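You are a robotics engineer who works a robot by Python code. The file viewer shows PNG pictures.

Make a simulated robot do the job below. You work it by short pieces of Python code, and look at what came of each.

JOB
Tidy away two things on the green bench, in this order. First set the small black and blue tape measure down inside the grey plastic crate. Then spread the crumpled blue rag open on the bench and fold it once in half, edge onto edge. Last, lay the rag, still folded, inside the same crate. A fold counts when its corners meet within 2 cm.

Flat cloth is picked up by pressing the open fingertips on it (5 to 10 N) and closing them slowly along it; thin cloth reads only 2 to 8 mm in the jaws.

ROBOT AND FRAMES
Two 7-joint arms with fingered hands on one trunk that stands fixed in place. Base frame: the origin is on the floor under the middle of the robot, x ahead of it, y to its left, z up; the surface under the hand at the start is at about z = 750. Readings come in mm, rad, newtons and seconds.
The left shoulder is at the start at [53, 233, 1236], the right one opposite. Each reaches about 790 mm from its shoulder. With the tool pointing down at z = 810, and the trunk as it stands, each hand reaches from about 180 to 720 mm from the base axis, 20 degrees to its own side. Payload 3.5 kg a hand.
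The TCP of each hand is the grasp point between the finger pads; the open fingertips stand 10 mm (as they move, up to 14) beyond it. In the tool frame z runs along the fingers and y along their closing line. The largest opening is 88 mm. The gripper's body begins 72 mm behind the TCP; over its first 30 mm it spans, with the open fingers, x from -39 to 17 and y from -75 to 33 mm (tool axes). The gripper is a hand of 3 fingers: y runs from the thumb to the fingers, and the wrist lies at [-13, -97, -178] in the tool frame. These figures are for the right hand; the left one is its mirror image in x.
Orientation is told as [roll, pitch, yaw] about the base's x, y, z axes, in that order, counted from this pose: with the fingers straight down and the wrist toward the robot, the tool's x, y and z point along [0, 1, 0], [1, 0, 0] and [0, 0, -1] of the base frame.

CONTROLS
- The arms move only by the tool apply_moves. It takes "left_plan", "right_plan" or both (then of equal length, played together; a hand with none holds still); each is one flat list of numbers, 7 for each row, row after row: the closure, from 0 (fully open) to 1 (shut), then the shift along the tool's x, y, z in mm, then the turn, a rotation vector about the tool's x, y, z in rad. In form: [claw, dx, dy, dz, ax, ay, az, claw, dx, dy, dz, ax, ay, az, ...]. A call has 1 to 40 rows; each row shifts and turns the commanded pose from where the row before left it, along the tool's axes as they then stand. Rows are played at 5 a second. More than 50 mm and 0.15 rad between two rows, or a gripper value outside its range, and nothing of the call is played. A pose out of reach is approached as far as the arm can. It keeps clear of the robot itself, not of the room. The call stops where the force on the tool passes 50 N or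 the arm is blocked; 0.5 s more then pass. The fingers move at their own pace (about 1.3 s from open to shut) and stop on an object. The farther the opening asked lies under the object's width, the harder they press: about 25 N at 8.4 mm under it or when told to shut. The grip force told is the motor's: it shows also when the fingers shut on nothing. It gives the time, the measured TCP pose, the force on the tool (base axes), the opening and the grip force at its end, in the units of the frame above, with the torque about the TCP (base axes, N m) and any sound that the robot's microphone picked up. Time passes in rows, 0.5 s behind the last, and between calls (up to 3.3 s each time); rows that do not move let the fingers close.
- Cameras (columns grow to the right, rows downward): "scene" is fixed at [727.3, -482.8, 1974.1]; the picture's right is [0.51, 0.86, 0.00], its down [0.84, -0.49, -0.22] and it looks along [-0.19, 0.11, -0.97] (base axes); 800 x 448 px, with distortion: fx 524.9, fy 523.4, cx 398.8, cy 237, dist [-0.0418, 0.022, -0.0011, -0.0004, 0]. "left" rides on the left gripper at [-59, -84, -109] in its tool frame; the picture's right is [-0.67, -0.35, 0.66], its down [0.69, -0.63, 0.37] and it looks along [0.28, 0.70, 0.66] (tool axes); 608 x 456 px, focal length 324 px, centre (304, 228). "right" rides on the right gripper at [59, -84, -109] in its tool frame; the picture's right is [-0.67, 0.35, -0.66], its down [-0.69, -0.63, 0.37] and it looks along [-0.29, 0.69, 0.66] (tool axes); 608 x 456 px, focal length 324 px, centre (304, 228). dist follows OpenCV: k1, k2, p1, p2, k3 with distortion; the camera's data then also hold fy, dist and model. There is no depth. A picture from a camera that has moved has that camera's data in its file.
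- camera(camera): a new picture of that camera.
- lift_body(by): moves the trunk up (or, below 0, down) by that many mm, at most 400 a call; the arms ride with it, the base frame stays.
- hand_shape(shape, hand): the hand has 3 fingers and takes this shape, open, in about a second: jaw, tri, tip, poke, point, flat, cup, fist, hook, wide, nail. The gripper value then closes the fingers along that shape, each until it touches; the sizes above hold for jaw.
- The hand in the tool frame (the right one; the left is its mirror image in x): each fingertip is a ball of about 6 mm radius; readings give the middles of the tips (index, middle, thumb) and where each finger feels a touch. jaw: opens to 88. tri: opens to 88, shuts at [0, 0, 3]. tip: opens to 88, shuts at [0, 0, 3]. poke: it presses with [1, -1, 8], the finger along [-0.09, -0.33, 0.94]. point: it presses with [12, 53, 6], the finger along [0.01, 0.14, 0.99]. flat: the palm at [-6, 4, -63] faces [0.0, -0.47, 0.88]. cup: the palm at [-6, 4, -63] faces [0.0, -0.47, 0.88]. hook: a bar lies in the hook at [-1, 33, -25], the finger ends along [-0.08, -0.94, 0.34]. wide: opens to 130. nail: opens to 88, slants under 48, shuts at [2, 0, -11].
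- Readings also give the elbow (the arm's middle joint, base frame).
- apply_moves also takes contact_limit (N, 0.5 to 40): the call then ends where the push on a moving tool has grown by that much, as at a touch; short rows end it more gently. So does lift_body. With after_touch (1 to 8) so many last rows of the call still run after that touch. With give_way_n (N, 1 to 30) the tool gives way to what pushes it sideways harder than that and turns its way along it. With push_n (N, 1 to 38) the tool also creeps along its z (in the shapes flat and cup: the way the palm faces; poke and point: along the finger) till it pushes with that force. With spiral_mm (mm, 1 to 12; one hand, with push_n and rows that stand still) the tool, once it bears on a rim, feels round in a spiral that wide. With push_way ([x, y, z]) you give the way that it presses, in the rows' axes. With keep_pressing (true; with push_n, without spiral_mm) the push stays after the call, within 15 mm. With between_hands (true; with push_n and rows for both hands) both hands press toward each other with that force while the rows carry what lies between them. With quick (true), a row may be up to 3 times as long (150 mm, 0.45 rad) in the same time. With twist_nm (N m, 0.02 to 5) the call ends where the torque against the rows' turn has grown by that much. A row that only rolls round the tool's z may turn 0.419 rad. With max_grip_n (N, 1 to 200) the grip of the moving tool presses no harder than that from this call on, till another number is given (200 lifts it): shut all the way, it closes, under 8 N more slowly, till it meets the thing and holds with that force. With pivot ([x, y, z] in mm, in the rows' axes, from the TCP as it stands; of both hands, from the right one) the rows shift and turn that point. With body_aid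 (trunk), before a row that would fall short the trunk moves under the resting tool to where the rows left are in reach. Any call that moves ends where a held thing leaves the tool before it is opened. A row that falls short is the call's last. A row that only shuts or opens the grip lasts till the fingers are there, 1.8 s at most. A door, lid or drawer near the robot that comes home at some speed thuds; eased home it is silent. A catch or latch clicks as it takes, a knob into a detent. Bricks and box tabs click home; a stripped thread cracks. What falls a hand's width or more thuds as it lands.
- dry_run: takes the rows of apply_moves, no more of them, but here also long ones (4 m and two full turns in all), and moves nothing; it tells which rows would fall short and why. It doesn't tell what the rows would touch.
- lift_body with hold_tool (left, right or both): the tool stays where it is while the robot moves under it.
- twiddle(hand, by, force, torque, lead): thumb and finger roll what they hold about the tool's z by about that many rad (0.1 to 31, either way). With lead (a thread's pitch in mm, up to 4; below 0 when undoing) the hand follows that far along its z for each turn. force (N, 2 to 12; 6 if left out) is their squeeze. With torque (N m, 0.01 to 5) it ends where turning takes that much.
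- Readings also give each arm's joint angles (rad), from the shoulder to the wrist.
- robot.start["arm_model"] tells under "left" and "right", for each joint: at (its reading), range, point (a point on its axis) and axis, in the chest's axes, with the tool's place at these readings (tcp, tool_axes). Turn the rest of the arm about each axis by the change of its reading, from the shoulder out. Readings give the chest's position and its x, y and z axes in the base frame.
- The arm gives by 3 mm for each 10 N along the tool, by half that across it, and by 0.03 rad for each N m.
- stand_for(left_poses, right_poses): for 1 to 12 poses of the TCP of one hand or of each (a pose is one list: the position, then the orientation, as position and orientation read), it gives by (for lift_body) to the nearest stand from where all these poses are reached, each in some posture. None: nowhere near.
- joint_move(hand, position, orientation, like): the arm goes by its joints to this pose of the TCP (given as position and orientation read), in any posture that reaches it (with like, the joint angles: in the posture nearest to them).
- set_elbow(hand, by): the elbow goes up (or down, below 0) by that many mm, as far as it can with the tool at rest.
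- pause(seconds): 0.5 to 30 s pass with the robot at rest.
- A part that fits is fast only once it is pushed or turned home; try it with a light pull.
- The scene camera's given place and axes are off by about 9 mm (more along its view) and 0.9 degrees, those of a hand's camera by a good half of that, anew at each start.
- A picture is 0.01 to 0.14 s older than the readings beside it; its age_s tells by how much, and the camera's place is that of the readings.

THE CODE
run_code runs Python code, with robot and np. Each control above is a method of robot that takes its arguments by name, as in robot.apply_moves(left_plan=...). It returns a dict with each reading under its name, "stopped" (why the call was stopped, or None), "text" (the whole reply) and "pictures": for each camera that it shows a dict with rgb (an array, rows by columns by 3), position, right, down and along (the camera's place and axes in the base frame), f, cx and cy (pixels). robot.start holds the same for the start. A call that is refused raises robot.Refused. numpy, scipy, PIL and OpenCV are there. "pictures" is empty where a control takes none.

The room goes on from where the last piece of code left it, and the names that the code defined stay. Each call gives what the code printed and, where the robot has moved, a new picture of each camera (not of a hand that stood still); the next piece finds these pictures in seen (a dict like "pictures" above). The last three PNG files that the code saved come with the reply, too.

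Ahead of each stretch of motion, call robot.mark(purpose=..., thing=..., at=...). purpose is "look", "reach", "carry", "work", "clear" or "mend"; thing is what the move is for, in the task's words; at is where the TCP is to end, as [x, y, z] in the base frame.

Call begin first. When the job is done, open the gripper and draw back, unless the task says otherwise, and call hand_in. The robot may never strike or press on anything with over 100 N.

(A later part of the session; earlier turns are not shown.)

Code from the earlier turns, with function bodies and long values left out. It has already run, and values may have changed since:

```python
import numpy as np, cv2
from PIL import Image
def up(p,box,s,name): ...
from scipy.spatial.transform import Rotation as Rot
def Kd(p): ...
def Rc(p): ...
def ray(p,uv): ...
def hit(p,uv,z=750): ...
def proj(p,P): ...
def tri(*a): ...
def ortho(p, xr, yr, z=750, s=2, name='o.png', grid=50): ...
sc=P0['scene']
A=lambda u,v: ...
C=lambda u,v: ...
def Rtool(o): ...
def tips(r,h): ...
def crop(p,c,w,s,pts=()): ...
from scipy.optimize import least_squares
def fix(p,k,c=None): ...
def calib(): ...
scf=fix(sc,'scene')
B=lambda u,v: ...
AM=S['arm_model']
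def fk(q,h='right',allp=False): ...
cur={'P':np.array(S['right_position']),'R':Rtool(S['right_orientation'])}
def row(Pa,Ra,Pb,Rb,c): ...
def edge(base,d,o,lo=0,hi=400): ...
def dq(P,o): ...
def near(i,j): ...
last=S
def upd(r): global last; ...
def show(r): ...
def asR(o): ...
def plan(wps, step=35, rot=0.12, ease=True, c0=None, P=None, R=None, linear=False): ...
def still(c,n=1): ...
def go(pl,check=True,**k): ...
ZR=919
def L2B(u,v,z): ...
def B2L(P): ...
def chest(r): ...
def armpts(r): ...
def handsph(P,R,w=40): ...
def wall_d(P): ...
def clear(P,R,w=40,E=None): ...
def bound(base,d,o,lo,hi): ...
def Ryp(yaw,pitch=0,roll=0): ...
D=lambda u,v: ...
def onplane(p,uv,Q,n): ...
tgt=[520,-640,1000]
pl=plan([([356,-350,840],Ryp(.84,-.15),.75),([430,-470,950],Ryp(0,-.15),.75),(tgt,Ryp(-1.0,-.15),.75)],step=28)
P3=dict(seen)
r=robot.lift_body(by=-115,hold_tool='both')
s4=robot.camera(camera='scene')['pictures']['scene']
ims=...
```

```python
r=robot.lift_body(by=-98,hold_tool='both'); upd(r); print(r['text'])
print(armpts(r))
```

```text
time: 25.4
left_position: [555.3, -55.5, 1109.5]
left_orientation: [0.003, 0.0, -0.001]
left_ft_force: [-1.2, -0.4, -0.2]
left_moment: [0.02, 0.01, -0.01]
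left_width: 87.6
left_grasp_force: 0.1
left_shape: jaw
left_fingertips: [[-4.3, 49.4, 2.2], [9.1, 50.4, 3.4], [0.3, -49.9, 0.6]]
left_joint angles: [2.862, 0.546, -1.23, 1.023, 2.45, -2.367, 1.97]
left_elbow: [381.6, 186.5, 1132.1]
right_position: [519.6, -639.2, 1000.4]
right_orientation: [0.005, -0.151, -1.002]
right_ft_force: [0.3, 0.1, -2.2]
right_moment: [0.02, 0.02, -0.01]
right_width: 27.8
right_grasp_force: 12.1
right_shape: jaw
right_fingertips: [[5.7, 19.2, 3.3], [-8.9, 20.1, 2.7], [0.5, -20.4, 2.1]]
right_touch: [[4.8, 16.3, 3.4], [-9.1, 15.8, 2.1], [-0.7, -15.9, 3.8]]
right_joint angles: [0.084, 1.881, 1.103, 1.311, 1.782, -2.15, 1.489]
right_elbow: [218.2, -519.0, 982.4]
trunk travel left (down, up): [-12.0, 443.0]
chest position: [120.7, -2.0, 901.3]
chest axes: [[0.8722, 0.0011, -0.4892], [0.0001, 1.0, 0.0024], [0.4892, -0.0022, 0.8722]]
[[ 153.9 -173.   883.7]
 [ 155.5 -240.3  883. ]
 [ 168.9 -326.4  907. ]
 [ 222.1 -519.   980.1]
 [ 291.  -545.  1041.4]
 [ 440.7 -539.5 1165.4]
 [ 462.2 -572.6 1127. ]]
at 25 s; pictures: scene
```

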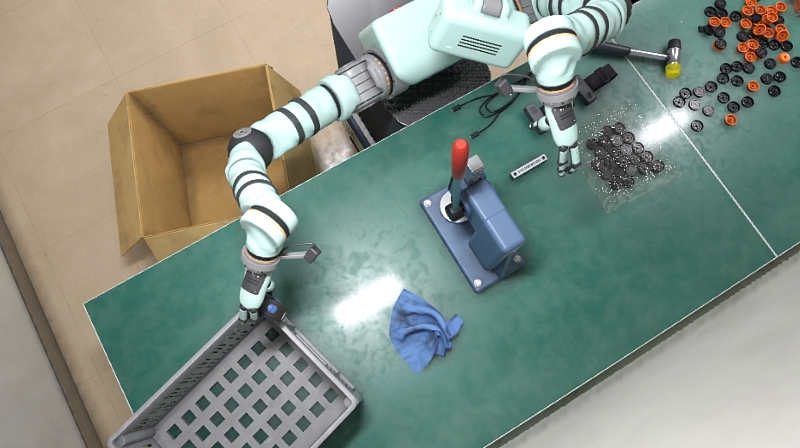

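```python
p3=fix(P3['right'],'right')
im=cv2.resize(p3['rgb'],None,fx=2,fy=2,interpolation=cv2.INTER_CUBIC)
def poly(im,p,pts,col,s=2,closed=True):
    pts=np.array(pts,float)
    if closed: pts=np.vstack([pts,pts[:1]])
    dn=np.vstack([np.linspace(pts[i],pts[i+1],12) for i in range(len(pts)-1)])
    dn=dn[(dn-p['position'])@p['along']>20]
    cv2.polylines(im,[((proj(p,dn)+.5)*s).astype(np.int32)],False,col,1)
def box(u0,u1,v0,v1,z): return [L2B(u0,v0,z),L2B(u1,v0,z),L2B(u1,v1,z),L2B(u0,v1,z)]
poly(im,p3,box(-20,282,-32,372,ZR),(255,0,0));poly(im,p3,box(-2,268,-14,350,ZR),(255,255,0));poly(im,p3,box(0,260,0,346,755),(0,255,0))
Image.fromarray(im).save('a.png')
LIM=np.array(AM['right']['range'])
def fkb(q,r=None):
    Pc,Rch=chest(last if r is None else r);t,R,pts=fk(q,allp=True);return Rch@t+Pc,Rch@R,pts@Rch.T+Pc
def armclear(q,w=40):
    P,R,pts=fkb(q);s=handsph(P,R,w);s[1]=(s[1][0],36);s[2]=(s[2][0],35)
    W=pts[5];F=pts[4]
    s+=[(W+(F-W)*t,37) for t in np.linspace(.1,1.3,13)]+[(pts[3],52)]
    d=[wall_d(p)-r for p,r in s];return min(d),int(np.argmin(d)),np.array(d)
def ik(P,R,q0,ez=None):
    def res(q):
        p,r_,pts=fkb(q);o=list(p-P)+list(200*Rot.from_matrix(r_.T@R).as_rotvec())+list(.3*(q-q0))
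        if ez is not None:o.append(.02*(pts[3][2]-ez))
        return o
    s=least_squares(res,np.clip(q0,LIM[:,0]+.04,LIM[:,1]-.04),bounds=(LIM[:,0]+.03,LIM[:,1]-.03));return s.x,np.linalg.norm(s.fun[:6])
q0=np.array(last['right_joint angles'])
print(fkb(q0)[0]-cur['P'])
for u,v in [(45,135),(45,150),(50,150)]:
  for yaw,pi in [(-1.1,-.15),(-1.1,-.22),(-1.25,-.15),(-1.25,-.22),(-1.25,-.28)]:
    o=[]
    for ez in (900,1100):
        q,e=ik(L2B(u,v,802),Ryp(yaw,pi),q0,ez);c=armclear(q,60);o.append((round(e,1),round(c[0]),c[1],round(fkb(q)[2][3][2]),round(q[3],2)))
    print(u,v,yaw,pi,o,np.round(q,2).tolist())
```

```text
[-0.9  3.6  4.3]
45 135 -1.1 -0.15 [(np.float64(0.0), -15, 1, 896, np.float64(0.64)), (np.float64(0.1), -15, 1, 982, np.float64(0.65))] [2.39, 1.63, -2.54, 0.65, 2.15, -0.84, 0.83]
45 135 -1.1 -0.22 [(np.float64(0.0), -20, 1, 896, np.float64(0.78)), (np.float64(0.0), -20, 1, 987, np.float64(0.8))] [2.49, 1.7, -2.54, 0.8, 1.86, -0.79, 1.01]
45 135 -1.25 -0.15 [(np.float64(0.0), -11, 17, 896, np.float64(0.6)), (np.float64(0.1), -4, 2, 980, np.float64(0.61))] [2.35, 1.58, -2.54, 0.61, 2.11, -0.93, 1.05]
45 135 -1.25 -0.22 [(np.float64(0.0), -14, 16, 896, np.float64(0.75)), (np.float64(0.0), -6, 1, 987, np.float64(0.76))] [2.44, 1.64, -2.54, 0.76, 1.83, -0.89, 1.23]
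45 135 -1.25 -0.28 [(np.float64(0.0), -17, 15, 896, np.float64(0.85)), (np.float64(0.0), -16, 0, 988, np.float64(0.86))] [2.49, 1.68, -2.54, 0.86, 1.63, -0.88, 1.37]
45 150 -1.1 -0.15 [(np.float64(0.0), -15, 1, 906, np.float64(0.36)), (np.float64(0.3), -15, 1, 956, np.float64(0.38))] [2.16, 1.52, -2.54, 0.38, 2.56, -0.87, 0.59]
45 150 -1.1 -0.22 [(np.float64(0.0), -20, 1, 895, np.float64(0.61)), (np.float64(0.1), -20, 1, 977, np.float64(0.62))] [2.33, 1.62, -2.54, 0.62, 2.14, -0.74, 0.81]
45 150 -1.25 -0.15 [(np.float64(0.2), -9, 17, 922, np.float64(0.24)), (np.float64(0.7), -5, 2, 947, np.float64(0.08))] [1.79, 1.35, 0.32, 0.08, 0.09, -1.15, 0.71]
45 150 -1.25 -0.22 [(np.float64(0.0), -18, 17, 895, np.float64(0.57)), (np.float64(0.1), -7, 1, 973, np.float64(0.57))] [2.29, 1.56, -2.54, 0.57, 2.09, -0.84, 1.05]
45 150 -1.25 -0.28 [(np.float64(0.0), -22, 16, 895, np.float64(0.7)), (np.float64(0.0), -9, 0, 981, np.float64(0.71))] [2.37, 1.61, -2.54, 0.71, 1.82, -0.81, 1.22]
50 150 -1.1 -0.15 [(np.float64(0.1), -12, 17, 916, np.float64(0.29)), (np.float64(0.5), -11, 1, 948, np.float64(0.32))] [2.09, 1.5, -2.44, 0.32, 2.55, -0.9, 0.59]
50 150 -1.1 -0.22 [(np.float64(0.0), -16, 16, 895, np.float64(0.58)), (np.float64(0.1), -16, 1, 974, np.float64(0.59))] [2.31, 1.59, -2.54, 0.59, 2.18, -0.74, 0.8]
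50 150 -1.25 -0.15 [(np.float64(1.4), -3, 17, 929, np.float64(0.2)), (np.float64(1.6), -5, 17, 938, np.float64(0.14))] [1.75, 1.33, 0.4, 0.14, 0.07, -1.18, 0.72]
50 150 -1.25 -0.22 [(np.float64(0.0), -18, 17, 895, np.float64(0.53)), (np.float64(0.1), -2, 1, 970, np.float64(0.54))] [2.26, 1.54, -2.54, 0.54, 2.13, -0.84, 1.03]
50 150 -1.25 -0.28 [(np.float64(0.0), -22, 16, 895, np.float64(0.67)), (np.float64(0.1), -9, 0, 979, np.float64(0.68))] [2.34, 1.59, -2.54, 0.68, 1.86, -0.8, 1.21]
at 25 s; pictures: a.png
```

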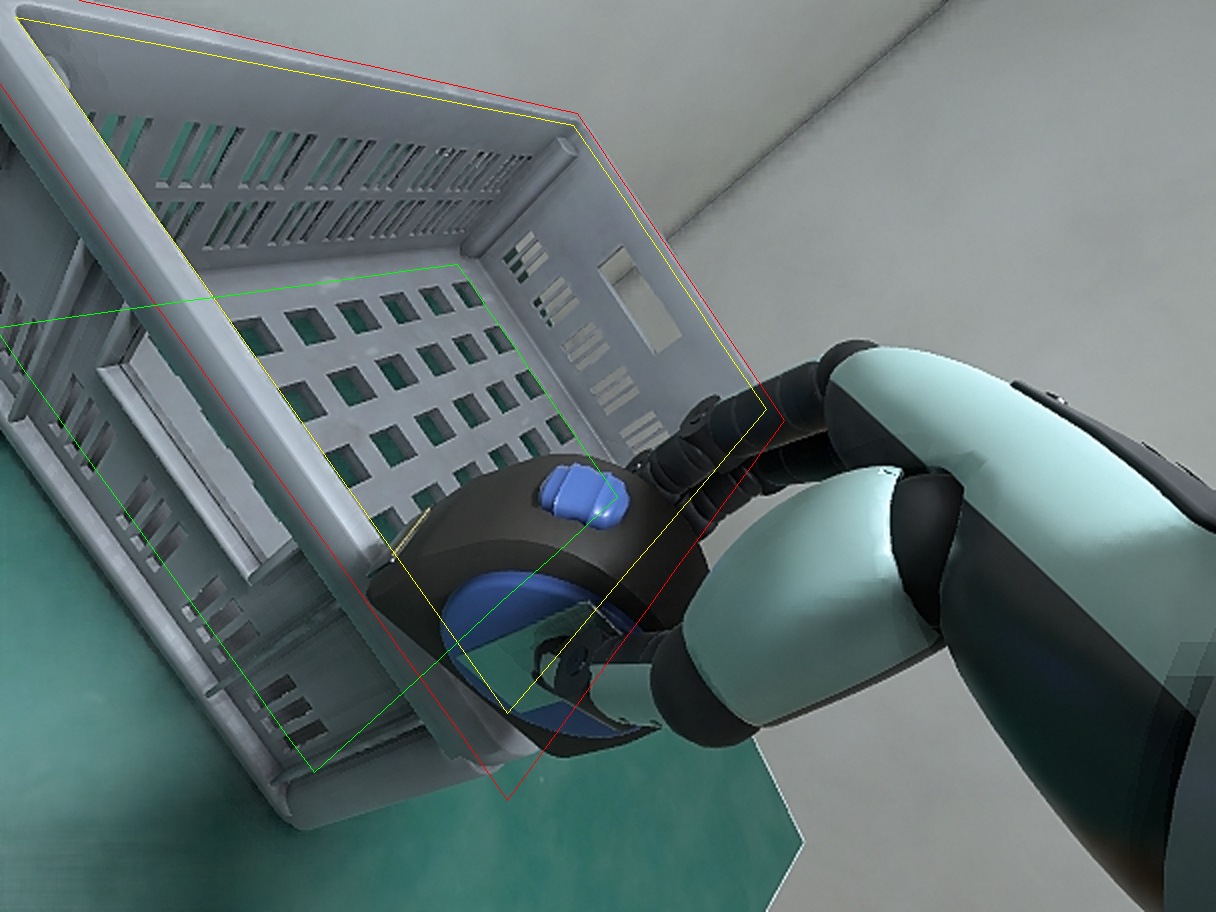

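```python
H2=lambda u,v:((u+.5)/2-.5,(v+.5)/2-.5)
for s_,h_ in [((893,614),(253,336)),((838,671),(309,326)),((778,608),(353,391)),((722,664),(400,374))]:
    X,e=tri((scf,B(*s_)),(p3,H2(*h_)));print(B2L(X),e)
for uv in [(318,822),(275,790)]: print('foot',B2L(hit(p3,H2(*uv),750)))
def ikj1(P,R,q0,j1):
    def res(x):
        q=np.r_[j1,x];p,r_,pts=fkb(q);return np.r_[p-P,200*Rot.from_matrix(r_.T@R).as_rotvec()]
    s=least_squares(res,np.clip(q0[1:],LIM[1:,0]+.04,LIM[1:,1]-.04),bounds=(LIM[1:,0]+.03,LIM[1:,1]-.03));return np.r_[j1,s.x],np.linalg.norm(s.fun)
Pt,Rt=L2B(52,140,810),Ryp(-1.3,-.2)
for j1 in np.arange(-1.1,2.9,.25):
    out=[]
    for q3 in (-1.5,0,1.5):
        qi=np.array([0,1.5,q3,.6,1.5,-1.2,1.3]);q,e=ikj1(Pt,Rt,qi,j1);c=armclear(q,60);out.append((round(float(e)),round(c[0]),c[1],round(fkb(q)[2][3][2]),np.round(q,1).tolist()))
    print(sorted(out,key=lambda o:(o[0]>1,-o[1]))[0])
pl=plan([(L2B(52,110,990),Rt,.75),(L2B(52,140,900),Rt,.75),(Pt,Rt,.75)])
print(robot.dry_run(right_plan=pl)['text'])
```

```text
[223.3 107.4 767.6] [0.1, 0.1]
[223.3 149.5 765.8] [0.1, 0.1]
[174.3 151.2 761.7] [1.1, 1.1]
[174.  191.8 766.3] [1.2, 1.2]
foot [-20.1  -9.1 750. ]
foot [  5.3 -15.7 750. ]
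(7, 2, 0, 932, [-1.1, 2.4, 0.5, 0.2, 2.6, -1.0, 0.9])
(10, 1, 2, 964, [-0.8, 2.4, -0.0, 0.4, 2.8, -0.8, 1.0])
(19, -6, 2, 994, [-0.6, 2.4, -0.0, 0.7, 2.4, -0.7, 1.1])
(31, -16, 2, 1009, [-0.4, 2.3, -0.0, 0.9, 2.0, -0.8, 1.3])
(41, -27, 2, 1004, [-0.1, 2.1, -0.0, 1.0, 1.7, -0.8, 1.4])
(46, -34, 2, 980, [0.1, 2.0, -0.0, 1.1, 1.5, -1.0, 1.5])
(45, -34, 2, 944, [0.4, 1.8, -0.0, 1.1, 1.4, -1.1, 1.5])
(37, -29, 1, 908, [0.6, 1.7, -0.0, 1.0, 1.2, -1.3, 1.4])
(25, -16, 1, 884, [0.9, 1.6, -0.0, 0.9, 1.1, -1.4, 1.3])
(11, -15, 16, 878, [1.2, 1.5, -0.0, 0.8, 0.9, -1.5, 1.2])
(0, -6, 17, 904, [1.4, 1.5, -0.4, 0.6, 1.0, -1.4, 1.1])
(0, 3, 16, 933, [1.6, 1.6, -1.1, 0.6, 1.4, -1.2, 1.2])
(0, 6, 2, 950, [1.9, 1.6, -1.6, 0.6, 1.6, -1.1, 1.2])
(0, 6, 2, 966, [2.2, 1.6, -2.1, 0.6, 1.8, -1.0, 1.2])
(5, 3, 2, 986, [2.4, 1.6, -2.5, 0.7, 1.9, -0.9, 1.2])
(27, -12, 2, 993, [2.6, 1.8, -2.5, 0.9, 1.6, -1.0, 1.4])
right hand would fall short: row 5, 6 (row 5: the arm is stretched; short by 12.0 mm and 0.035 rad; another posture of the arm reaches the last pose; with body_aid the robot looks for a place from which the rows are in reach)
right fingertips at the last pose, as now bent (base frame): [[602.0, -817.0, 811.0], [589.0, -822.0, 812.0], [587.0, -782.0, 804.0]]
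at 25 s; pictures: scene
```

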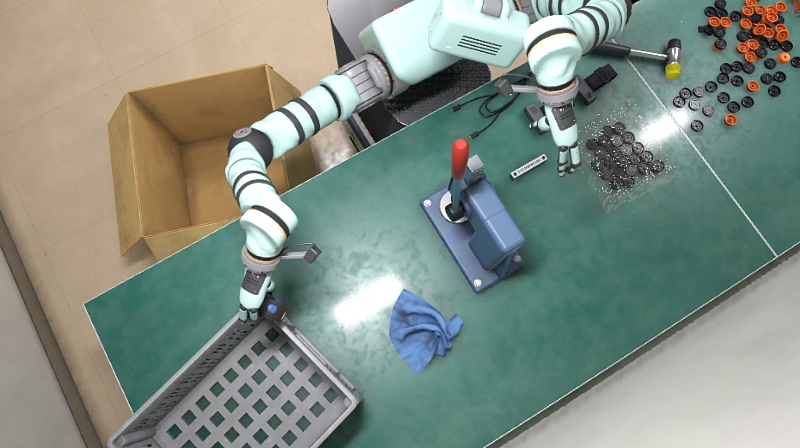

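```python
def selfmotion(q,sgn,n=60,st=.12):
    P,R,_=fkb(q);out=[];prev=None
    for i in range(n):
        J=np.zeros((6,7))
        for k in range(7):
            d=q.copy();d[k]+=1e-5;p,r_,_=fkb(d);p0,r0,_=fkb(q);J[:,k]=np.r_[p-p0,200*Rot.from_matrix(r_@r0.T).as_rotvec()]/1e-5
        nv=np.linalg.svd(J)[2][-1]
        if prev is None: nv*=sgn*np.sign(nv[0])
        elif nv@prev<0: nv=-nv
        prev=nv;q,e=ik(P,R,q+st*nv)
        out.append(q)
        if e>1 or (q-LIM[:,0]).min()<.05 or (LIM[:,1]-q).min()<.05: break
    return out
for sg in (1,-1):
    for q in selfmotion(q0,sg)[::4]: print(sg,np.round(q,2).tolist(),fkb(q)[2][3])
```

```text
1 [0.17, 1.88, 1.02, 1.31, 1.78, -2.16, 1.49] [ 223.1 -519.3  978.9]
1 [0.53, 1.86, 0.7, 1.33, 1.79, -2.21, 1.5] [ 228.8 -520.6  972.3]
1 [0.89, 1.79, 0.44, 1.36, 1.76, -2.32, 1.53] [ 243.3 -522.2  957.4]
1 [1.2, 1.61, 0.37, 1.38, 1.7, -2.6, 1.59] [ 282.  -516.9  927. ]
-1 [-0.0, 1.88, 1.18, 1.31, 1.78, -2.14, 1.49] [ 221.2 -518.8  981.2]
-1 [-0.35, 1.89, 1.51, 1.3, 1.77, -2.12, 1.48] [ 218.1 -518.   985.1]
-1 [-0.7, 1.89, 1.85, 1.31, 1.76, -2.1, 1.48] [ 215.1 -517.5  988.8]
-1 [-1.05, 1.88, 2.17, 1.32, 1.75, -2.07, 1.47] [ 211.5 -517.2  993.6]
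at 25 s; pictures: none, as the robot has not moved
```

```python
Rt=Ryp(-1.3,-.19)
for hov in (L2B(60,75,995),L2B(60,60,1000)):
  for like in ([1.5,1.5,-.5,.7,1.7,-1.9,1.3],[1.8,1.5,-1.0,.7,1.8,-1.8,1.3],[2.0,1.55,-1.4,.7,1.9,-1.7,1.3]):
    qh,e=ik(hov,Rt,np.array(like))
    path=np.array([fkb(q0+(qh-q0)*t)[0] for t in np.linspace(0,1,11)])
    print(np.round(qh,2).tolist(),round(e,1),'elbow',fkb(qh)[2][3],'z',path[:,2].round().tolist())
for u,v in [(55,140),(55,148),(60,145),(50,150)]:
    best=[]
    for yaw in (-1.2,-1.3,-1.4):
        for pi in (-.12,-.16,-.2,-.24):
            q,e=ikj1(L2B(u,v,812),Ryp(yaw,pi),np.array([0,1.6,-1.5,.6,1.6,-1.1,1.2]),1.85);c=armclear(q,55)
            if e<1: best.append((round(c[0]),c[1],yaw,pi,round(fkb(q)[2][3][2]),np.round(q,2).tolist()))
    print(u,v,sorted(best)[::-1][:2])
```

```text
[2.11, 1.52, -0.7, 0.6, 1.06, -1.86, 1.18] 0.0 elbow [ 342.1 -471.   994.4] z [1005.0, 996.0, 983.0, 967.0, 951.0, 938.0, 931.0, 933.0, 943.0, 964.0, 995.0]
[2.25, 1.56, -1.06, 0.61, 1.26, -1.81, 1.22] 0.0 elbow [ 332.  -473.1 1005.6] z [1005.0, 991.0, 974.0, 956.0, 939.0, 927.0, 921.0, 925.0, 938.0, 961.0, 995.0]
[2.42, 1.59, -1.4, 0.62, 1.41, -1.74, 1.24] 0.0 elbow [ 324.7 -472.8 1016.7] z [1005.0, 986.0, 965.0, 944.0, 925.0, 913.0, 908.0, 914.0, 930.0, 958.0, 995.0]
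[2.03, 1.55, -0.62, 0.74, 1.13, -1.98, 1.28] 0.0 elbow [ 333.9 -479.1  986.1] z [1005.0, 998.0, 987.0, 974.0, 961.0, 951.0, 945.0, 947.0, 956.0, 973.0, 1000.0]
[2.2, 1.61, -1.0, 0.75, 1.31, -1.91, 1.32] 0.0 elbow [ 321.4 -481.5  999.9] z [1005.0, 994.0, 980.0, 965.0, 952.0, 943.0, 939.0, 942.0, 953.0, 972.0, 1000.0]
[2.39, 1.64, -1.34, 0.75, 1.43, -1.85, 1.34] 0.0 elbow [ 312.7 -481.2 1012.5] z [1005.0, 990.0, 973.0, 956.0, 942.0, 933.0, 930.0, 934.0, 948.0, 970.0, 1000.0]
55 140 [(9, 2, -1.3, -0.16, 941, [1.85, 1.54, -1.41, 0.44, 1.59, -1.2, 1.09]), (8, 16, -1.3, -0.2, 946, [1.85, 1.61, -1.47, 0.58, 1.55, -1.17, 1.2])]
55 148 [(7, 16, -1.3, -0.2, 939, [1.85, 1.53, -1.44, 0.41, 1.58, -1.14, 1.08]), (4, 16, -1.3, -0.24, 944, [1.85, 1.6, -1.5, 0.56, 1.53, -1.12, 1.19])]
60 145 [(7, 16, -1.3, -0.2, 939, [1.85, 1.53, -1.43, 0.43, 1.56, -1.16, 1.11]), (7, 2, -1.2, -0.16, 937, [1.85, 1.49, -1.38, 0.3, 1.66, -1.12, 0.86])]
50 150 [(4, 16, -1.4, -0.2, 932, [1.85, 1.41, -1.28, 0.2, 1.42, -1.19, 1.08]), (4, 2, -1.3, -0.2, 940, [1.85, 1.54, -1.46, 0.41, 1.59, -1.14, 1.07])]
at 25 s; pictures: none, as the robot has not moved
```

```python
robot.mark(purpose='carry',thing='tape measure',at=list(L2B(55,145,813)))
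r=robot.set_elbow(hand='right',by=-50);upd(r);show(r);print(r['right_joint angles'])
Rt=Ryp(-1.3,-.19)
pl=plan([(L2B(55,65,995),Rt,.75),(L2B(55,125,910),Rt,.75),(L2B(55,145,850),Rt,.75),(L2B(55,146,812),Rt,.75)])
print(robot.dry_run(right_plan=pl)['text'])
```

```text
t 27.1 stopped None P [521.2, -638.4, 999.1] o [0.003, -0.152, -0.998] F [0.8, 0.3, -3.1] w 27.8 g 12.3 elbow [276.7, -519.2, 932.0]
   right_touch: [[5.4, 15.4, 2.7], [-9.6, 16.3, 2.8], [0.7, -15.9, 3.6]]
[1.182, 1.641, 0.36, 1.374, 1.709, -2.564, 1.585]
every row is in reach
right fingertips at the last pose, as now bent (base frame): [[605.0, -823.0, 814.0], [592.0, -828.0, 814.0], [591.0, -787.0, 808.0]]
at 27 s; pictures: scene
```

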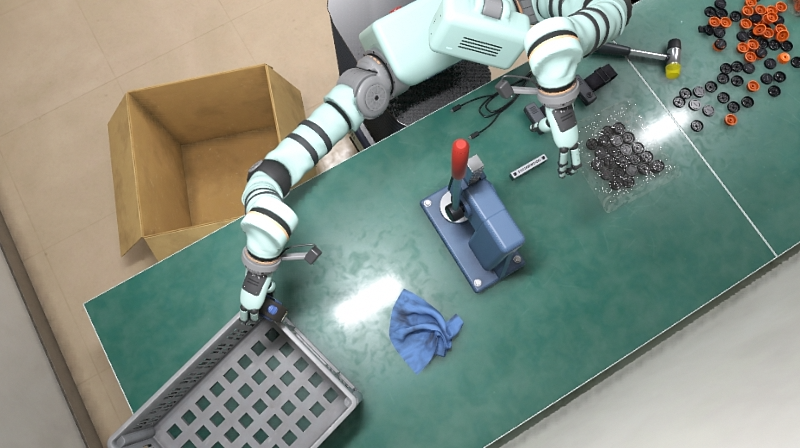

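```python
pl=plan([(L2B(55,55,995),Rt,.75),(L2B(55,118,925),Rt,.75),(L2B(55,138,862),Rt,.75)],step=25)
print([round(min(wall_d(p)-r for p,r in handsph(P,R,30)+[(P+[0,0,-14],40)])) for P,R in plan.poses])
r=go(pl);q=np.array(r['right_joint angles']);print(q.tolist(),armclear(q,30),B2L(cur['P']),B2L(fkb(q)[0]))
```

```text
[26, 27, 35, 44, 43, 35, 24, 17, 17, 17, 17, 17]
t 30.0 stopped None P [594.1, -799.2, 865.0] o [-0.004, -0.193, -1.298] F [0.5, 0.3, -3.8] w 27.8 g 12.2 elbow [352.2, -475.7, 943.7]
   right_touch: [[5.1, 15.5, 2.7], [-9.3, 15.6, 2.2], [1.5, -16.5, 3.0]]
   right joints allow a turn about the tool's z of: [0.0, -0.524]
[1.728, 1.449, -0.344, 0.403, 0.822, -1.443, 0.984] (np.float64(23.417855809115274), 3, array([ 63.9,  50.8,  32.5,  23.4,  26.7,  31.4,  38.4,  66.6,  38.6,
        44.5,  47.5,  38.6,  36.7,  35.7,  61.7,  54.5,  47.7,  43.3,
        42.3,  44.7,  50.7,  60.3,  72.5,  86.6, 102. , 118.3, 135.2,
       162. ])) [ 54.9 139.8 865. ] [ 53.6 137.8 869. ]
at 30 s; pictures: scene, right
```

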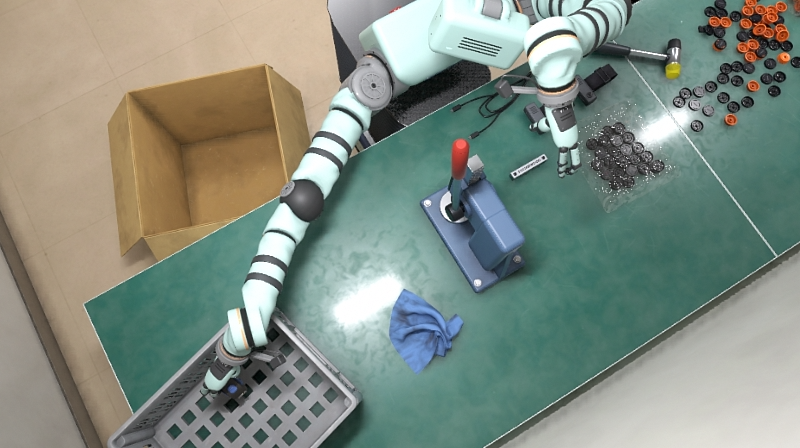

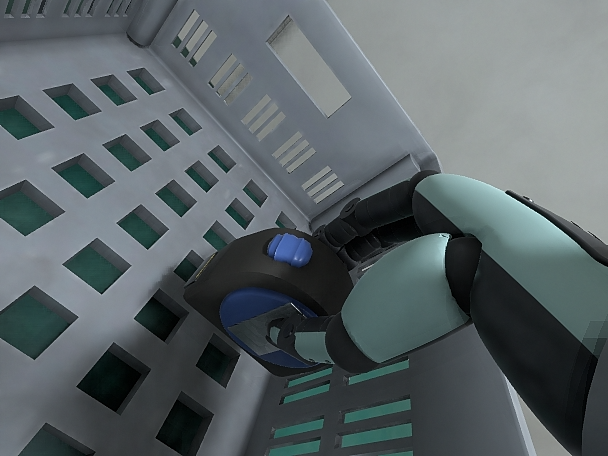

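```python
qn=np.array(last['right_joint angles']);off=fkb(qn)[0]-cur['P']
for sg in (1,):
    for q in selfmotion(qn,sg,40)[::3]: print(np.round(q,2).tolist(),fkb(q)[2][3],round(armclear(q,30)[2][14:].min()))
for v,pi in [(140,-.15),(143,-.17),(143,-.19)]:
  for j1 in (1.7,1.9,2.1):
    for q3 in (-.5,-1.8):
        q,e=ikj1(L2B(57,v,812)+off,Ryp(-1.3,pi),np.array([0,1.6,q3,.6,1.6,-1.1,1.2]),j1);c=armclear(q,55)
    print(v,pi,j1,round(e,1),np.round(q,2).tolist(),round(c[0]),c[1],round(c[2][14:].min()),fkb(q)[2][3])
s=fix(seen['scene'],'scene')
im=cv2.resize(s['rgb'][170:420,170:370],None,fx=4,fy=4,interpolation=cv2.INTER_CUBIC)
ap=fkb(qn)[2]
for P,rad in handsph(cur['P'],cur['R'],30)[:3]+[(ap[5]+(ap[4]-ap[5])*t,37) for t in (.25,.5,.75,1)]:
    q=(proj(s,P)[0]-[170,170]+.5)*4;d=(P-s['position'])@s['along'];cv2.circle(im,(int(q[0]),int(q[1])),int(rad*525/d*4),(255,0,0),1)
Image.fromarray(im).save('a.png')
```

```text
[1.74, 1.46, -0.44, 0.4, 0.89, -1.43, 1.0] [ 353.7 -479.   941.5] 43
[1.8, 1.5, -0.72, 0.41, 1.1, -1.4, 1.03] [ 349.4 -480.7  947.6] 47
[1.88, 1.54, -1.01, 0.42, 1.28, -1.36, 1.05] [ 346.2 -481.4  954.5] 51
[1.98, 1.55, -1.31, 0.42, 1.45, -1.31, 1.07] [ 344.2 -481.   961.8] 54
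[2.1, 1.56, -1.61, 0.42, 1.61, -1.26, 1.07] [ 343.5 -479.5  969.1] 58
[2.21, 1.55, -1.9, 0.42, 1.77, -1.21, 1.06] [ 344.2 -476.9  976.1] 61
[2.31, 1.53, -2.19, 0.42, 1.95, -1.15, 1.04] [ 346.1 -473.6  982.4] 63
[2.38, 1.5, -2.47, 0.41, 2.15, -1.1, 1.01] [ 349.2 -469.5  987.8] 66
140 -0.15 1.7 0.0 [1.7, 1.52, -0.94, 0.44, 1.34, -1.31, 1.08] 10 2 10 [ 344.3 -487.   930.8]
140 -0.15 1.9 0.0 [1.9, 1.56, -1.49, 0.45, 1.64, -1.21, 1.09] 10 2 16 [ 343.1 -485.4  945.6]
140 -0.15 2.1 0.0 [2.1, 1.54, -2.0, 0.44, 1.92, -1.11, 1.07] 10 2 21 [ 346.2 -480.5  958.4]
143 -0.17 1.7 0.0 [1.7, 1.53, -0.98, 0.45, 1.35, -1.28, 1.09] 8 17 8 [ 342.3 -488.3  930.8]
143 -0.17 1.9 0.0 [1.9, 1.56, -1.51, 0.46, 1.63, -1.19, 1.1] 9 2 14 [ 341.6 -486.3  945.5]
143 -0.17 2.1 0.0 [2.1, 1.55, -2.01, 0.46, 1.9, -1.09, 1.08] 9 2 19 [ 344.9 -481.3  958.4]
143 -0.19 1.7 0.0 [1.7, 1.57, -1.08, 0.53, 1.39, -1.26, 1.15] 9 17 9 [ 333.1 -493.4  933.4]
143 -0.19 1.9 0.0 [1.9, 1.59, -1.53, 0.53, 1.6, -1.18, 1.16] 9 2 13 [ 333.2 -490.9  947.7]
143 -0.19 2.1 0.0 [2.1, 1.58, -1.96, 0.53, 1.8, -1.09, 1.15] 9 2 17 [ 336.4 -486.1  960.6]
at 30 s; pictures: a.png
```

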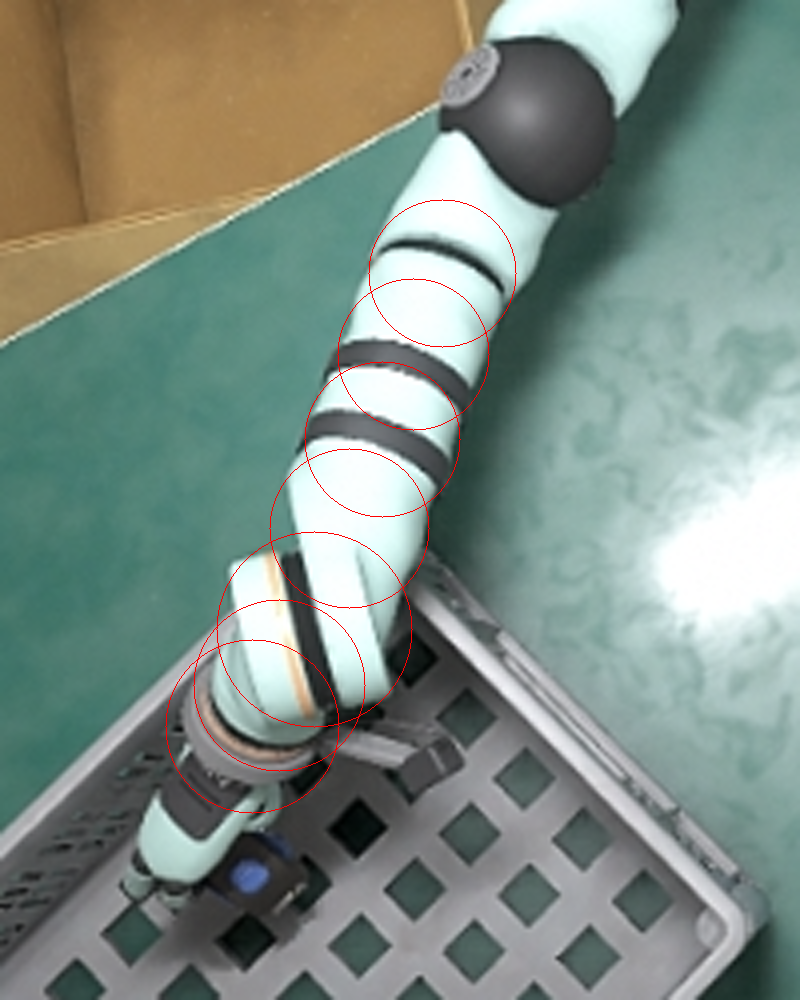

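```python
r=robot.set_elbow(hand='right',by=28);upd(r);show(r);print(r['right_joint angles'])
Rt=Ryp(-1.3,-.17)
pl=plan([(L2B(58,142,828),Rt,.75)],step=14)
r=go(pl);q=np.array(r['right_joint angles']);print(q.tolist(),armclear(q,30),B2L(cur['P']),B2L(fkb(q)[0]))
```

```text
t 31.6 stopped None P [594.8, -799.6, 863.6] o [-0.004, -0.193, -1.298] F [-0.6, 0.1, -3.0] w 27.4 g 12.1 elbow [341.2, -478.2, 963.8]
   right_touch: [[5.7, 16.6, 2.7], [-8.2, 16.9, 3.0], [1.9, -15.3, 3.2]]
[2.021, 1.552, -1.391, 0.414, 1.492, -1.3, 1.063]
t 33.0 stopped None P [596.8, -799.4, 828.0] o [0.001, -0.172, -1.3] F [-0.5, -1.1, -2.7] w 27.4 g 11.9 elbow [337.1, -487.8, 948.9]
   right_touch: [[4.5, 15.8, 3.6], [-8.1, 15.5, 2.8], [0.2, -15.8, 2.7]]
   right joints allow a turn about the tool's z of: [0.0, -0.524]
[1.902, 1.562, -1.372, 0.456, 1.536, -1.251, 1.1] (np.float64(12.989219024272707), 2, array([ 32.7,  24.8,  13. ,  18.8,  18.9,  25. ,  22.7,  52.1,  40.9,
        47. ,  50. ,  41.1,  39.1,  37. ,  33.1,  29.6,  26.9,  26.5,
        29.8,  36.6,  47.4,  60.8,  76. ,  92.4, 109.5, 127.1, 145.1,
       165.1])) [ 57.5 140.7 828. ] [ 56.1 139.  832.5]
at 33 s; pictures: scene, right
```

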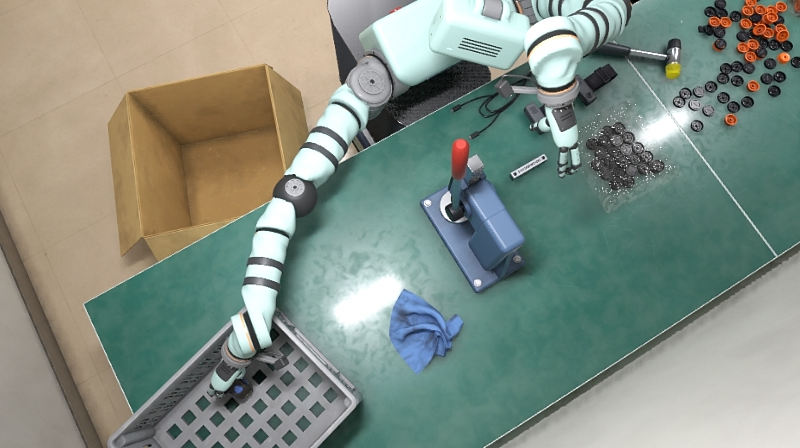

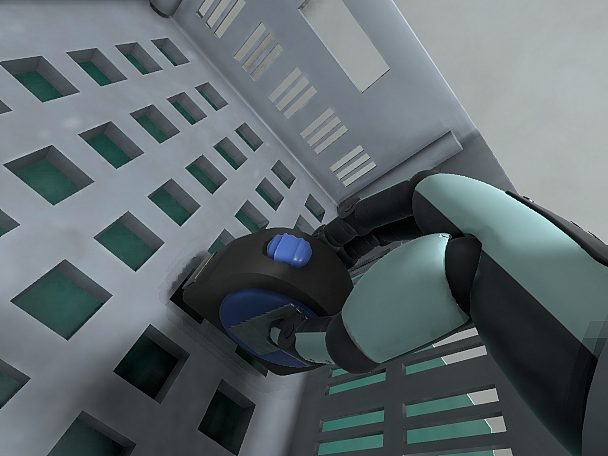

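```python
pl=plan([(L2B(58,142,807),Rt,.75)],step=3,ease=False)
r=go(pl,contact_limit=2.5);q=np.array(r['right_joint angles']);print(armclear(q,30),B2L(cur['P']),r.get('right_mean force'),r['right_moment'])
```

```text
t 35.1 stopped stopped in row 8 (right hand): the force on the tool changed by as much as was asked; the commanded pose now lies on the row's line, as far along as the tool got P [597.1, -802.1, 811.5] o [0.001, -0.171, -1.3] F [-0.5, 0.3, -1.1] w 27.4 g 12.3 elbow [335.3, -489.3, 942.3]
   right_touch: [[4.6, 15.9, 3.0], [-8.3, 16.0, 3.2], [0.4, -15.9, 2.7]]
   right joints allow a turn about the tool's z of: [0.0, -0.524]
   stopped in row 8 (right hand): the force on the tool changed by as much as was asked; the commanded pose now lies on the row's line, as far along as the tool got
(np.float64(10.192879933512494), 2, array([ 17.9,  15.4,  10.2,  19.3,  19.3,  25.4,  21.7,  49.9,  41.3,
        47.4,  50.5,  41.6,  39.5,  37.5,  17.9,  14.6,  12.8,  13.3,
        18.3,  27.2,  40. ,  55.2,  71.7,  89.1, 107. , 125.2, 143.7,
       164.2])) [ 57.1 143.4 811.5] None [0.03, 0.02, 0.03]
at 35 s; pictures: scene, right
```

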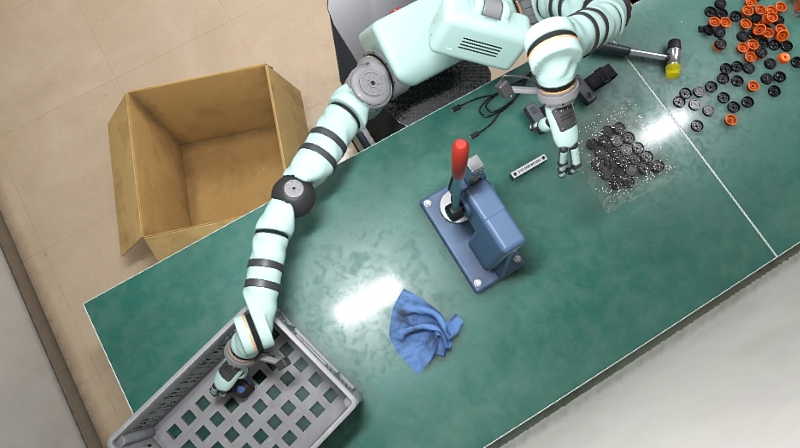

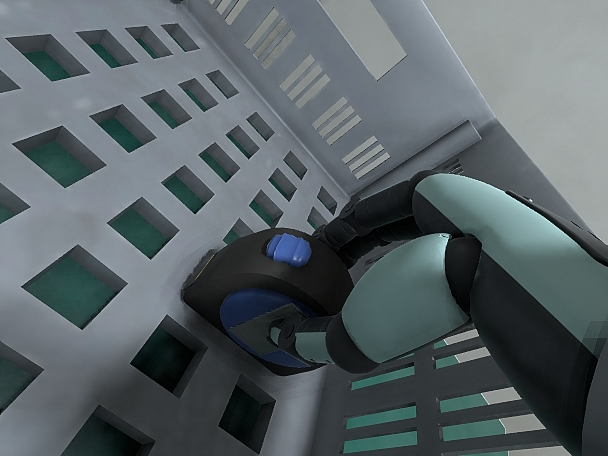

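```python
robot.mark(purpose='clear',thing='tape measure',at=list(L2B(58,132,868)))
pl=still(.68)+still(.6)+still(.5)+still(.4)+still(.35)+plan([(L2B(58,139,845),Rt,.35),(L2B(58,133,872),Rt,.35)],step=18)
r=go(pl)
P5={'right':robot.camera(camera='right')['pictures']['right']}
robot.mark(purpose='reach',thing='blue rag',at=[610,-430,890])
pl=plan([(L2B(70,85,950),Ryp(-1.15,-.12),.35),(L2B(100,-10,990),Ryp(-.8,-.05),.35),([600,-520,965],Ryp(-.35,0),.4),([610,-430,890],Ryp(0,0),.45)],step=35)
print([round(min(wall_d(p)-r for p,r in handsph(P,R,60))) for P,R in plan.poses])
r=go(pl);print(r['right_joint angles'])
Image.fromarray(P5['right']['rgb']).save('a.png')
```

```text
t 39.5 stopped None P [595.2, -789.4, 871.6] o [0.001, -0.172, -1.3] F [-0.6, 0.8, -0.8] w 56.7 g 0.1 elbow [338.0, -483.9, 968.9]
   right joints allow a turn about the tool's z of: [0.0, -0.524]
[41, 52, 62, 51, 50, 59, 55, 49, 52, 68, 90, 114, 136, 149]
t 43.4 stopped None P [611.7, -429.5, 892.6] o [0.008, 0.002, -0.007] F [0.2, -0.8, 1.5] w 47.9 g 0.0 elbow [243.5, -511.4, 983.6]
   right joints allow a turn about the tool's z of: [1.571, -1.047]
[2.136, 1.892, -1.264, 1.717, 2.093, -1.487, 0.812]
at 43 s; pictures: scene, right, a.png
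```

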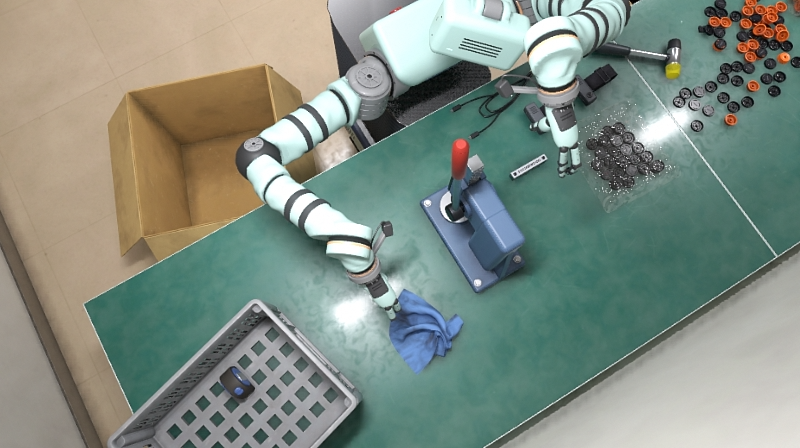

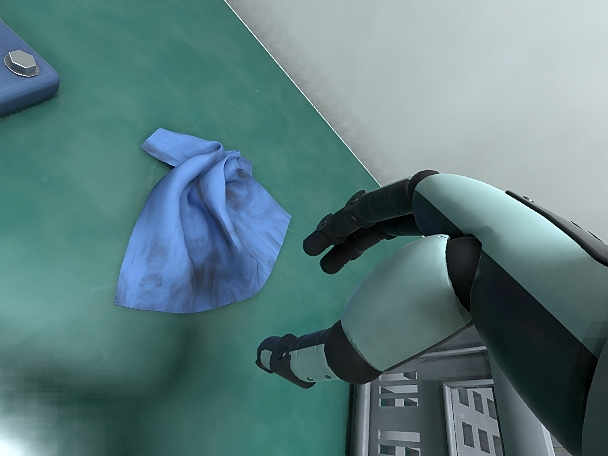

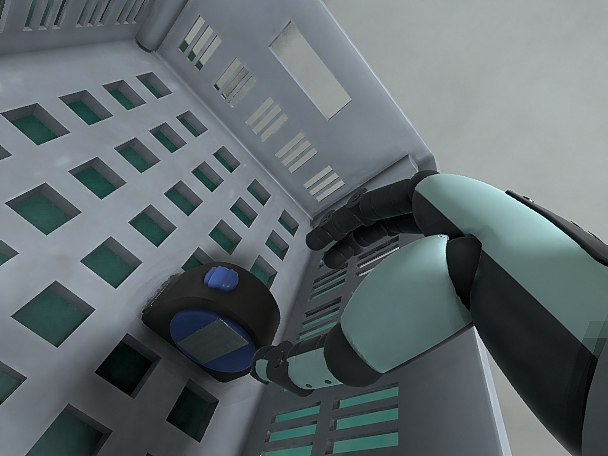

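```python
def snap(k,n=4):
    ps=[robot.camera(camera=k)['pictures'][k] for i in range(n)]
    p=dict(ps[0]);p['rgb']=np.mean([x['rgb'] for x in ps],0).round().astype('u1');return fix(p,k)
def zoom(p,box,s,name=None,g=1.0):
    x0,y0,x1,y1=box
    im=cv2.resize(p['rgb'][y0:y1,x0:x1],None,fx=s,fy=s,interpolation=cv2.INTER_CUBIC).astype(float)
    lo,hi=np.percentile(im,[.3,99.8]);im=(255*np.clip((im-lo)/(hi-lo),0,1)**g).astype('u1')
    if name: Image.fromarray(im).save(name)
    return im
h6=snap('right');s6=snap('scene');r6=last
zoom(h6,(100,115,305,325),5,'a.png')
zoom(s6,(378,280,474,382),10,'b.png')
ortho(h6,(570,830),(-500,-270),z=752,s=4,name='c.png')
print(cur['P'])
```

```text
[ 611.7 -429.5  892.6]
at 43 s; pictures: a.png, b.png, c.png
```

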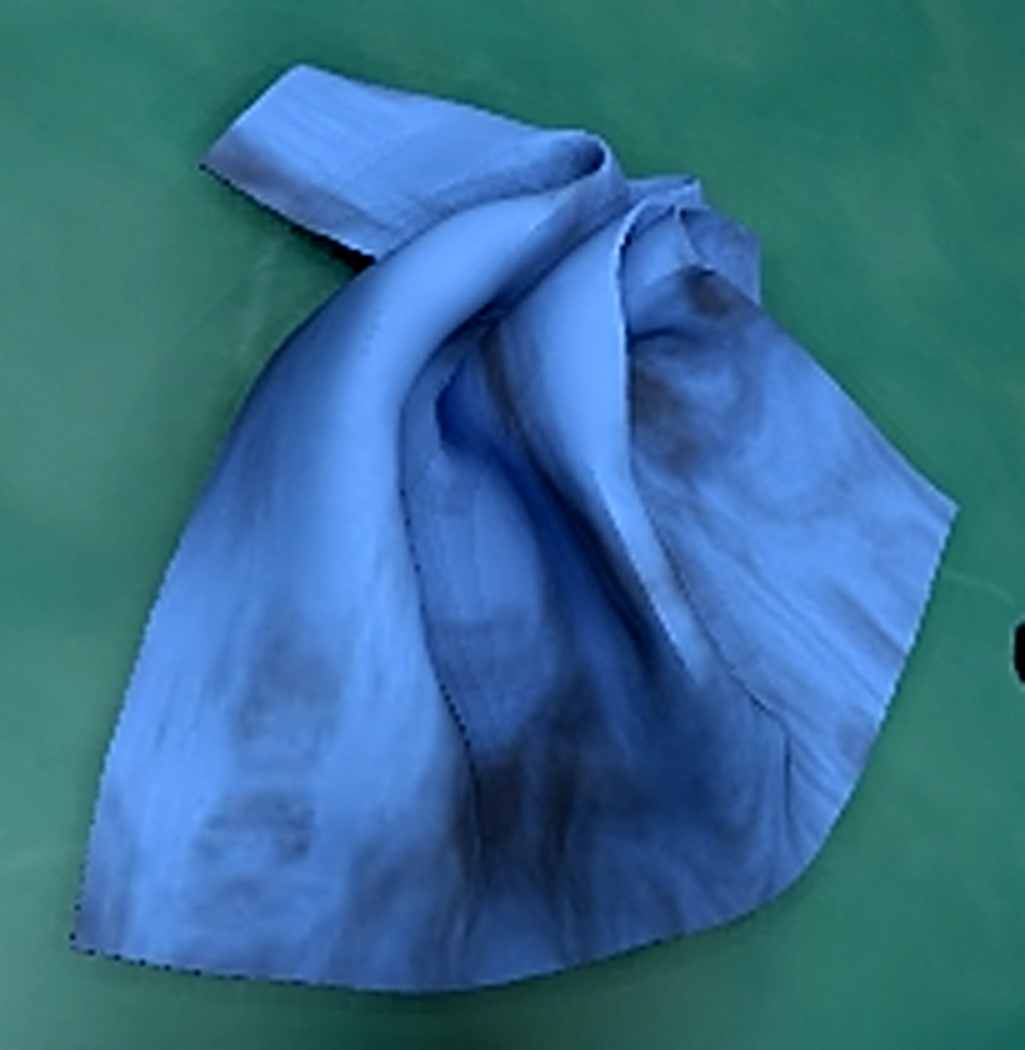

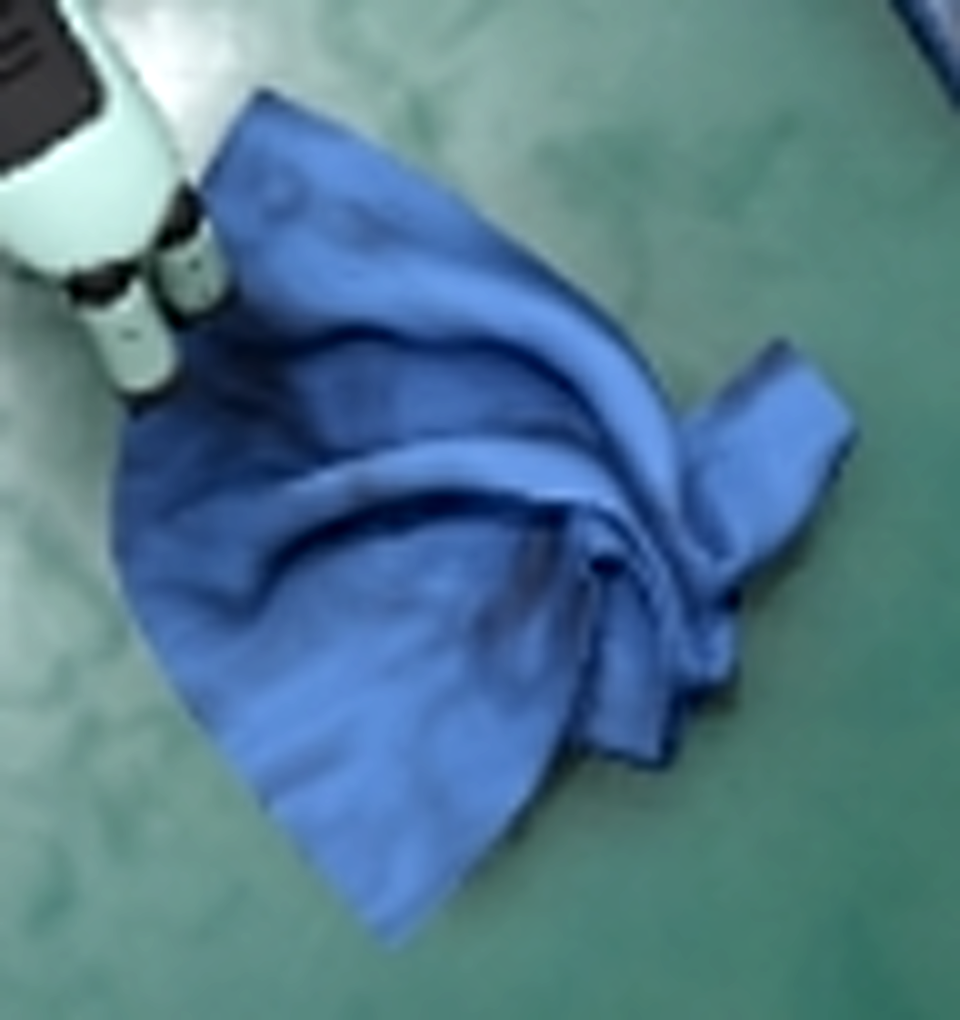

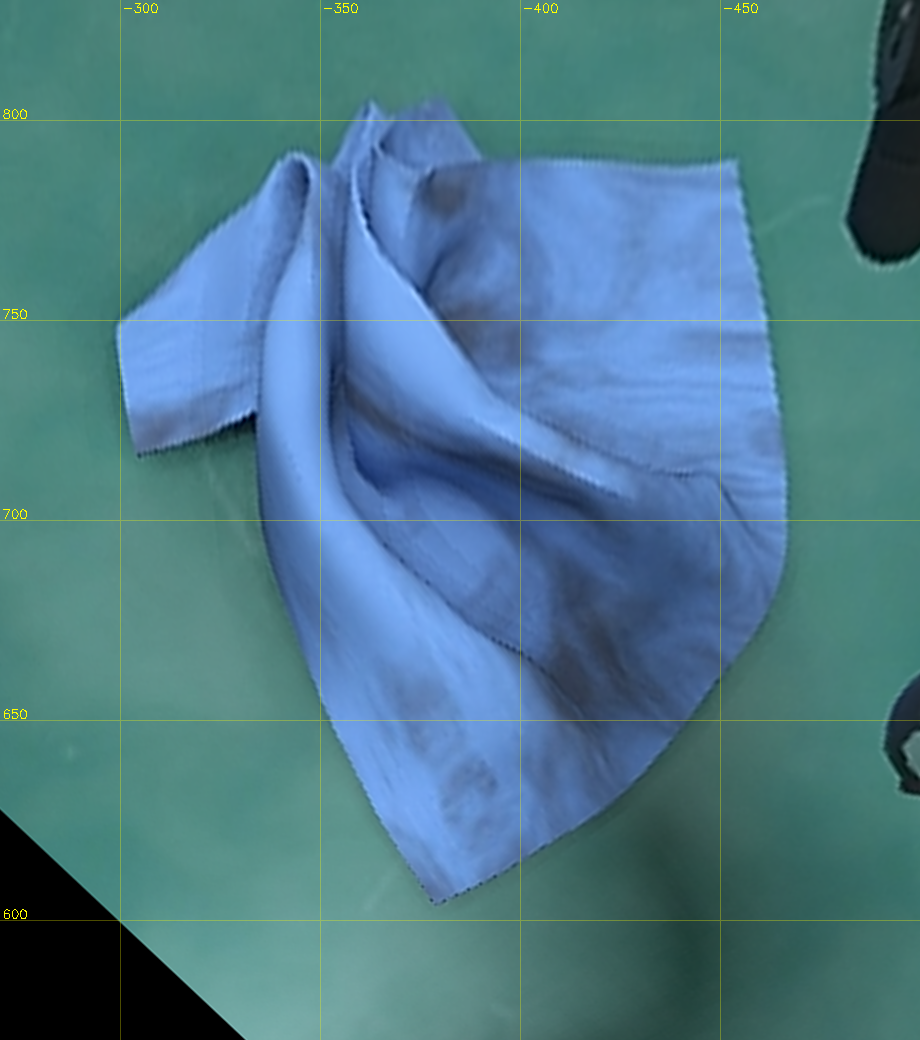

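```python
robot.mark(purpose='reach',thing='blue rag',at=[696,-437,760])
Rp=Ryp(-.19,.015)
r=go(plan([([680,-436,815],Ryp(-.15,.01),0),([696,-437,768],Rp,0)],step=28,c0=.45))
r=go(plan([([696,-437,754],Rp,0)],step=3,ease=False),contact_limit=3)
print(tips(r,'right'))
```

```text
t 45.3 stopped None P [696.6, -438.4, 768.2] o [-0.004, 0.015, -0.18] F [0.6, -0.3, -1.1] w 81.3 g 0.1 elbow [317.5, -494.9, 956.5]
   right joints allow a turn about the tool's z of: [2.094, -1.396]
t 46.8 stopped stopped in row 5 (right hand): the force on the tool changed by as much as was asked; the commanded pose now lies on the row's line, as far along as the tool got P [695.5, -438.1, 761.6] o [-0.002, 0.012, -0.191] F [0.1, -0.6, 1.0] w 85.7 g 0.1 elbow [316.5, -493.2, 956.3]
   right joints allow a turn about the tool's z of: [1.92, -1.396]
   stopped in row 5 (right hand): the force on the tool changed by as much as was asked; the commanded pose now lies on the row's line, as far along as the tool got
[[ 745.7 -442.1  759.2]
 [ 742.6 -456.5  757.8]
 [ 645.5 -428.6  760.8]]
at 47 s; pictures: scene, right
```

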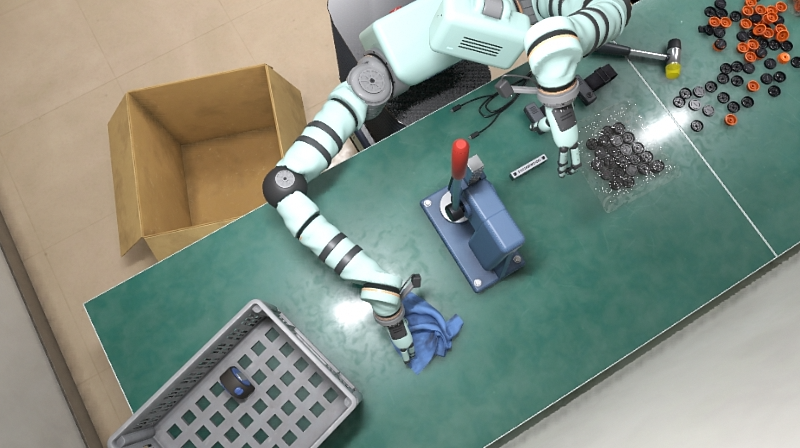

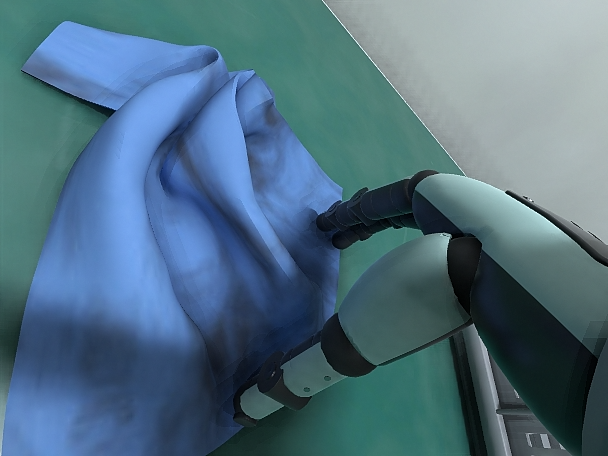

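```python
robot.mark(purpose='work',thing='blue rag',at=[560,-521,760])
Rp=Ryp(-.19,-.015)
z=cur['P'][2]
r=go(plan([([695.5,-438,z],Rp,0)],ease=False)+still(0,2),push_n=6)
z=cur['P'][2]
r=go(plan([([560,-521,z],Ryp(.19,-.015),0)],step=13),push_n=6)
print(tips(r,'right'))
```

```text
t 47.9 stopped None P [695.4, -438.6, 759.2] o [0.003, -0.017, -0.192] F [0.2, 0.4, 4.4] w 80.3 g 0.1 elbow [310.0, -498.8, 955.1]
   right joints allow a turn about the tool's z of: [2.094, -1.571]
t 51.8 stopped None P [559.7, -519.3, 760.4] o [-0.005, -0.013, 0.184] F [2.0, 1.5, 9.3] w 80.5 g 0.0 elbow [177.2, -518.9, 987.9]
   right joints allow a turn about the tool's z of: [1.92, -0.524]
[[ 608.  -504.6  759.2]
 [ 610.4 -519.1  757.9]
 [ 513.2 -526.6  757.9]]
at 52 s; pictures: scene, right
```

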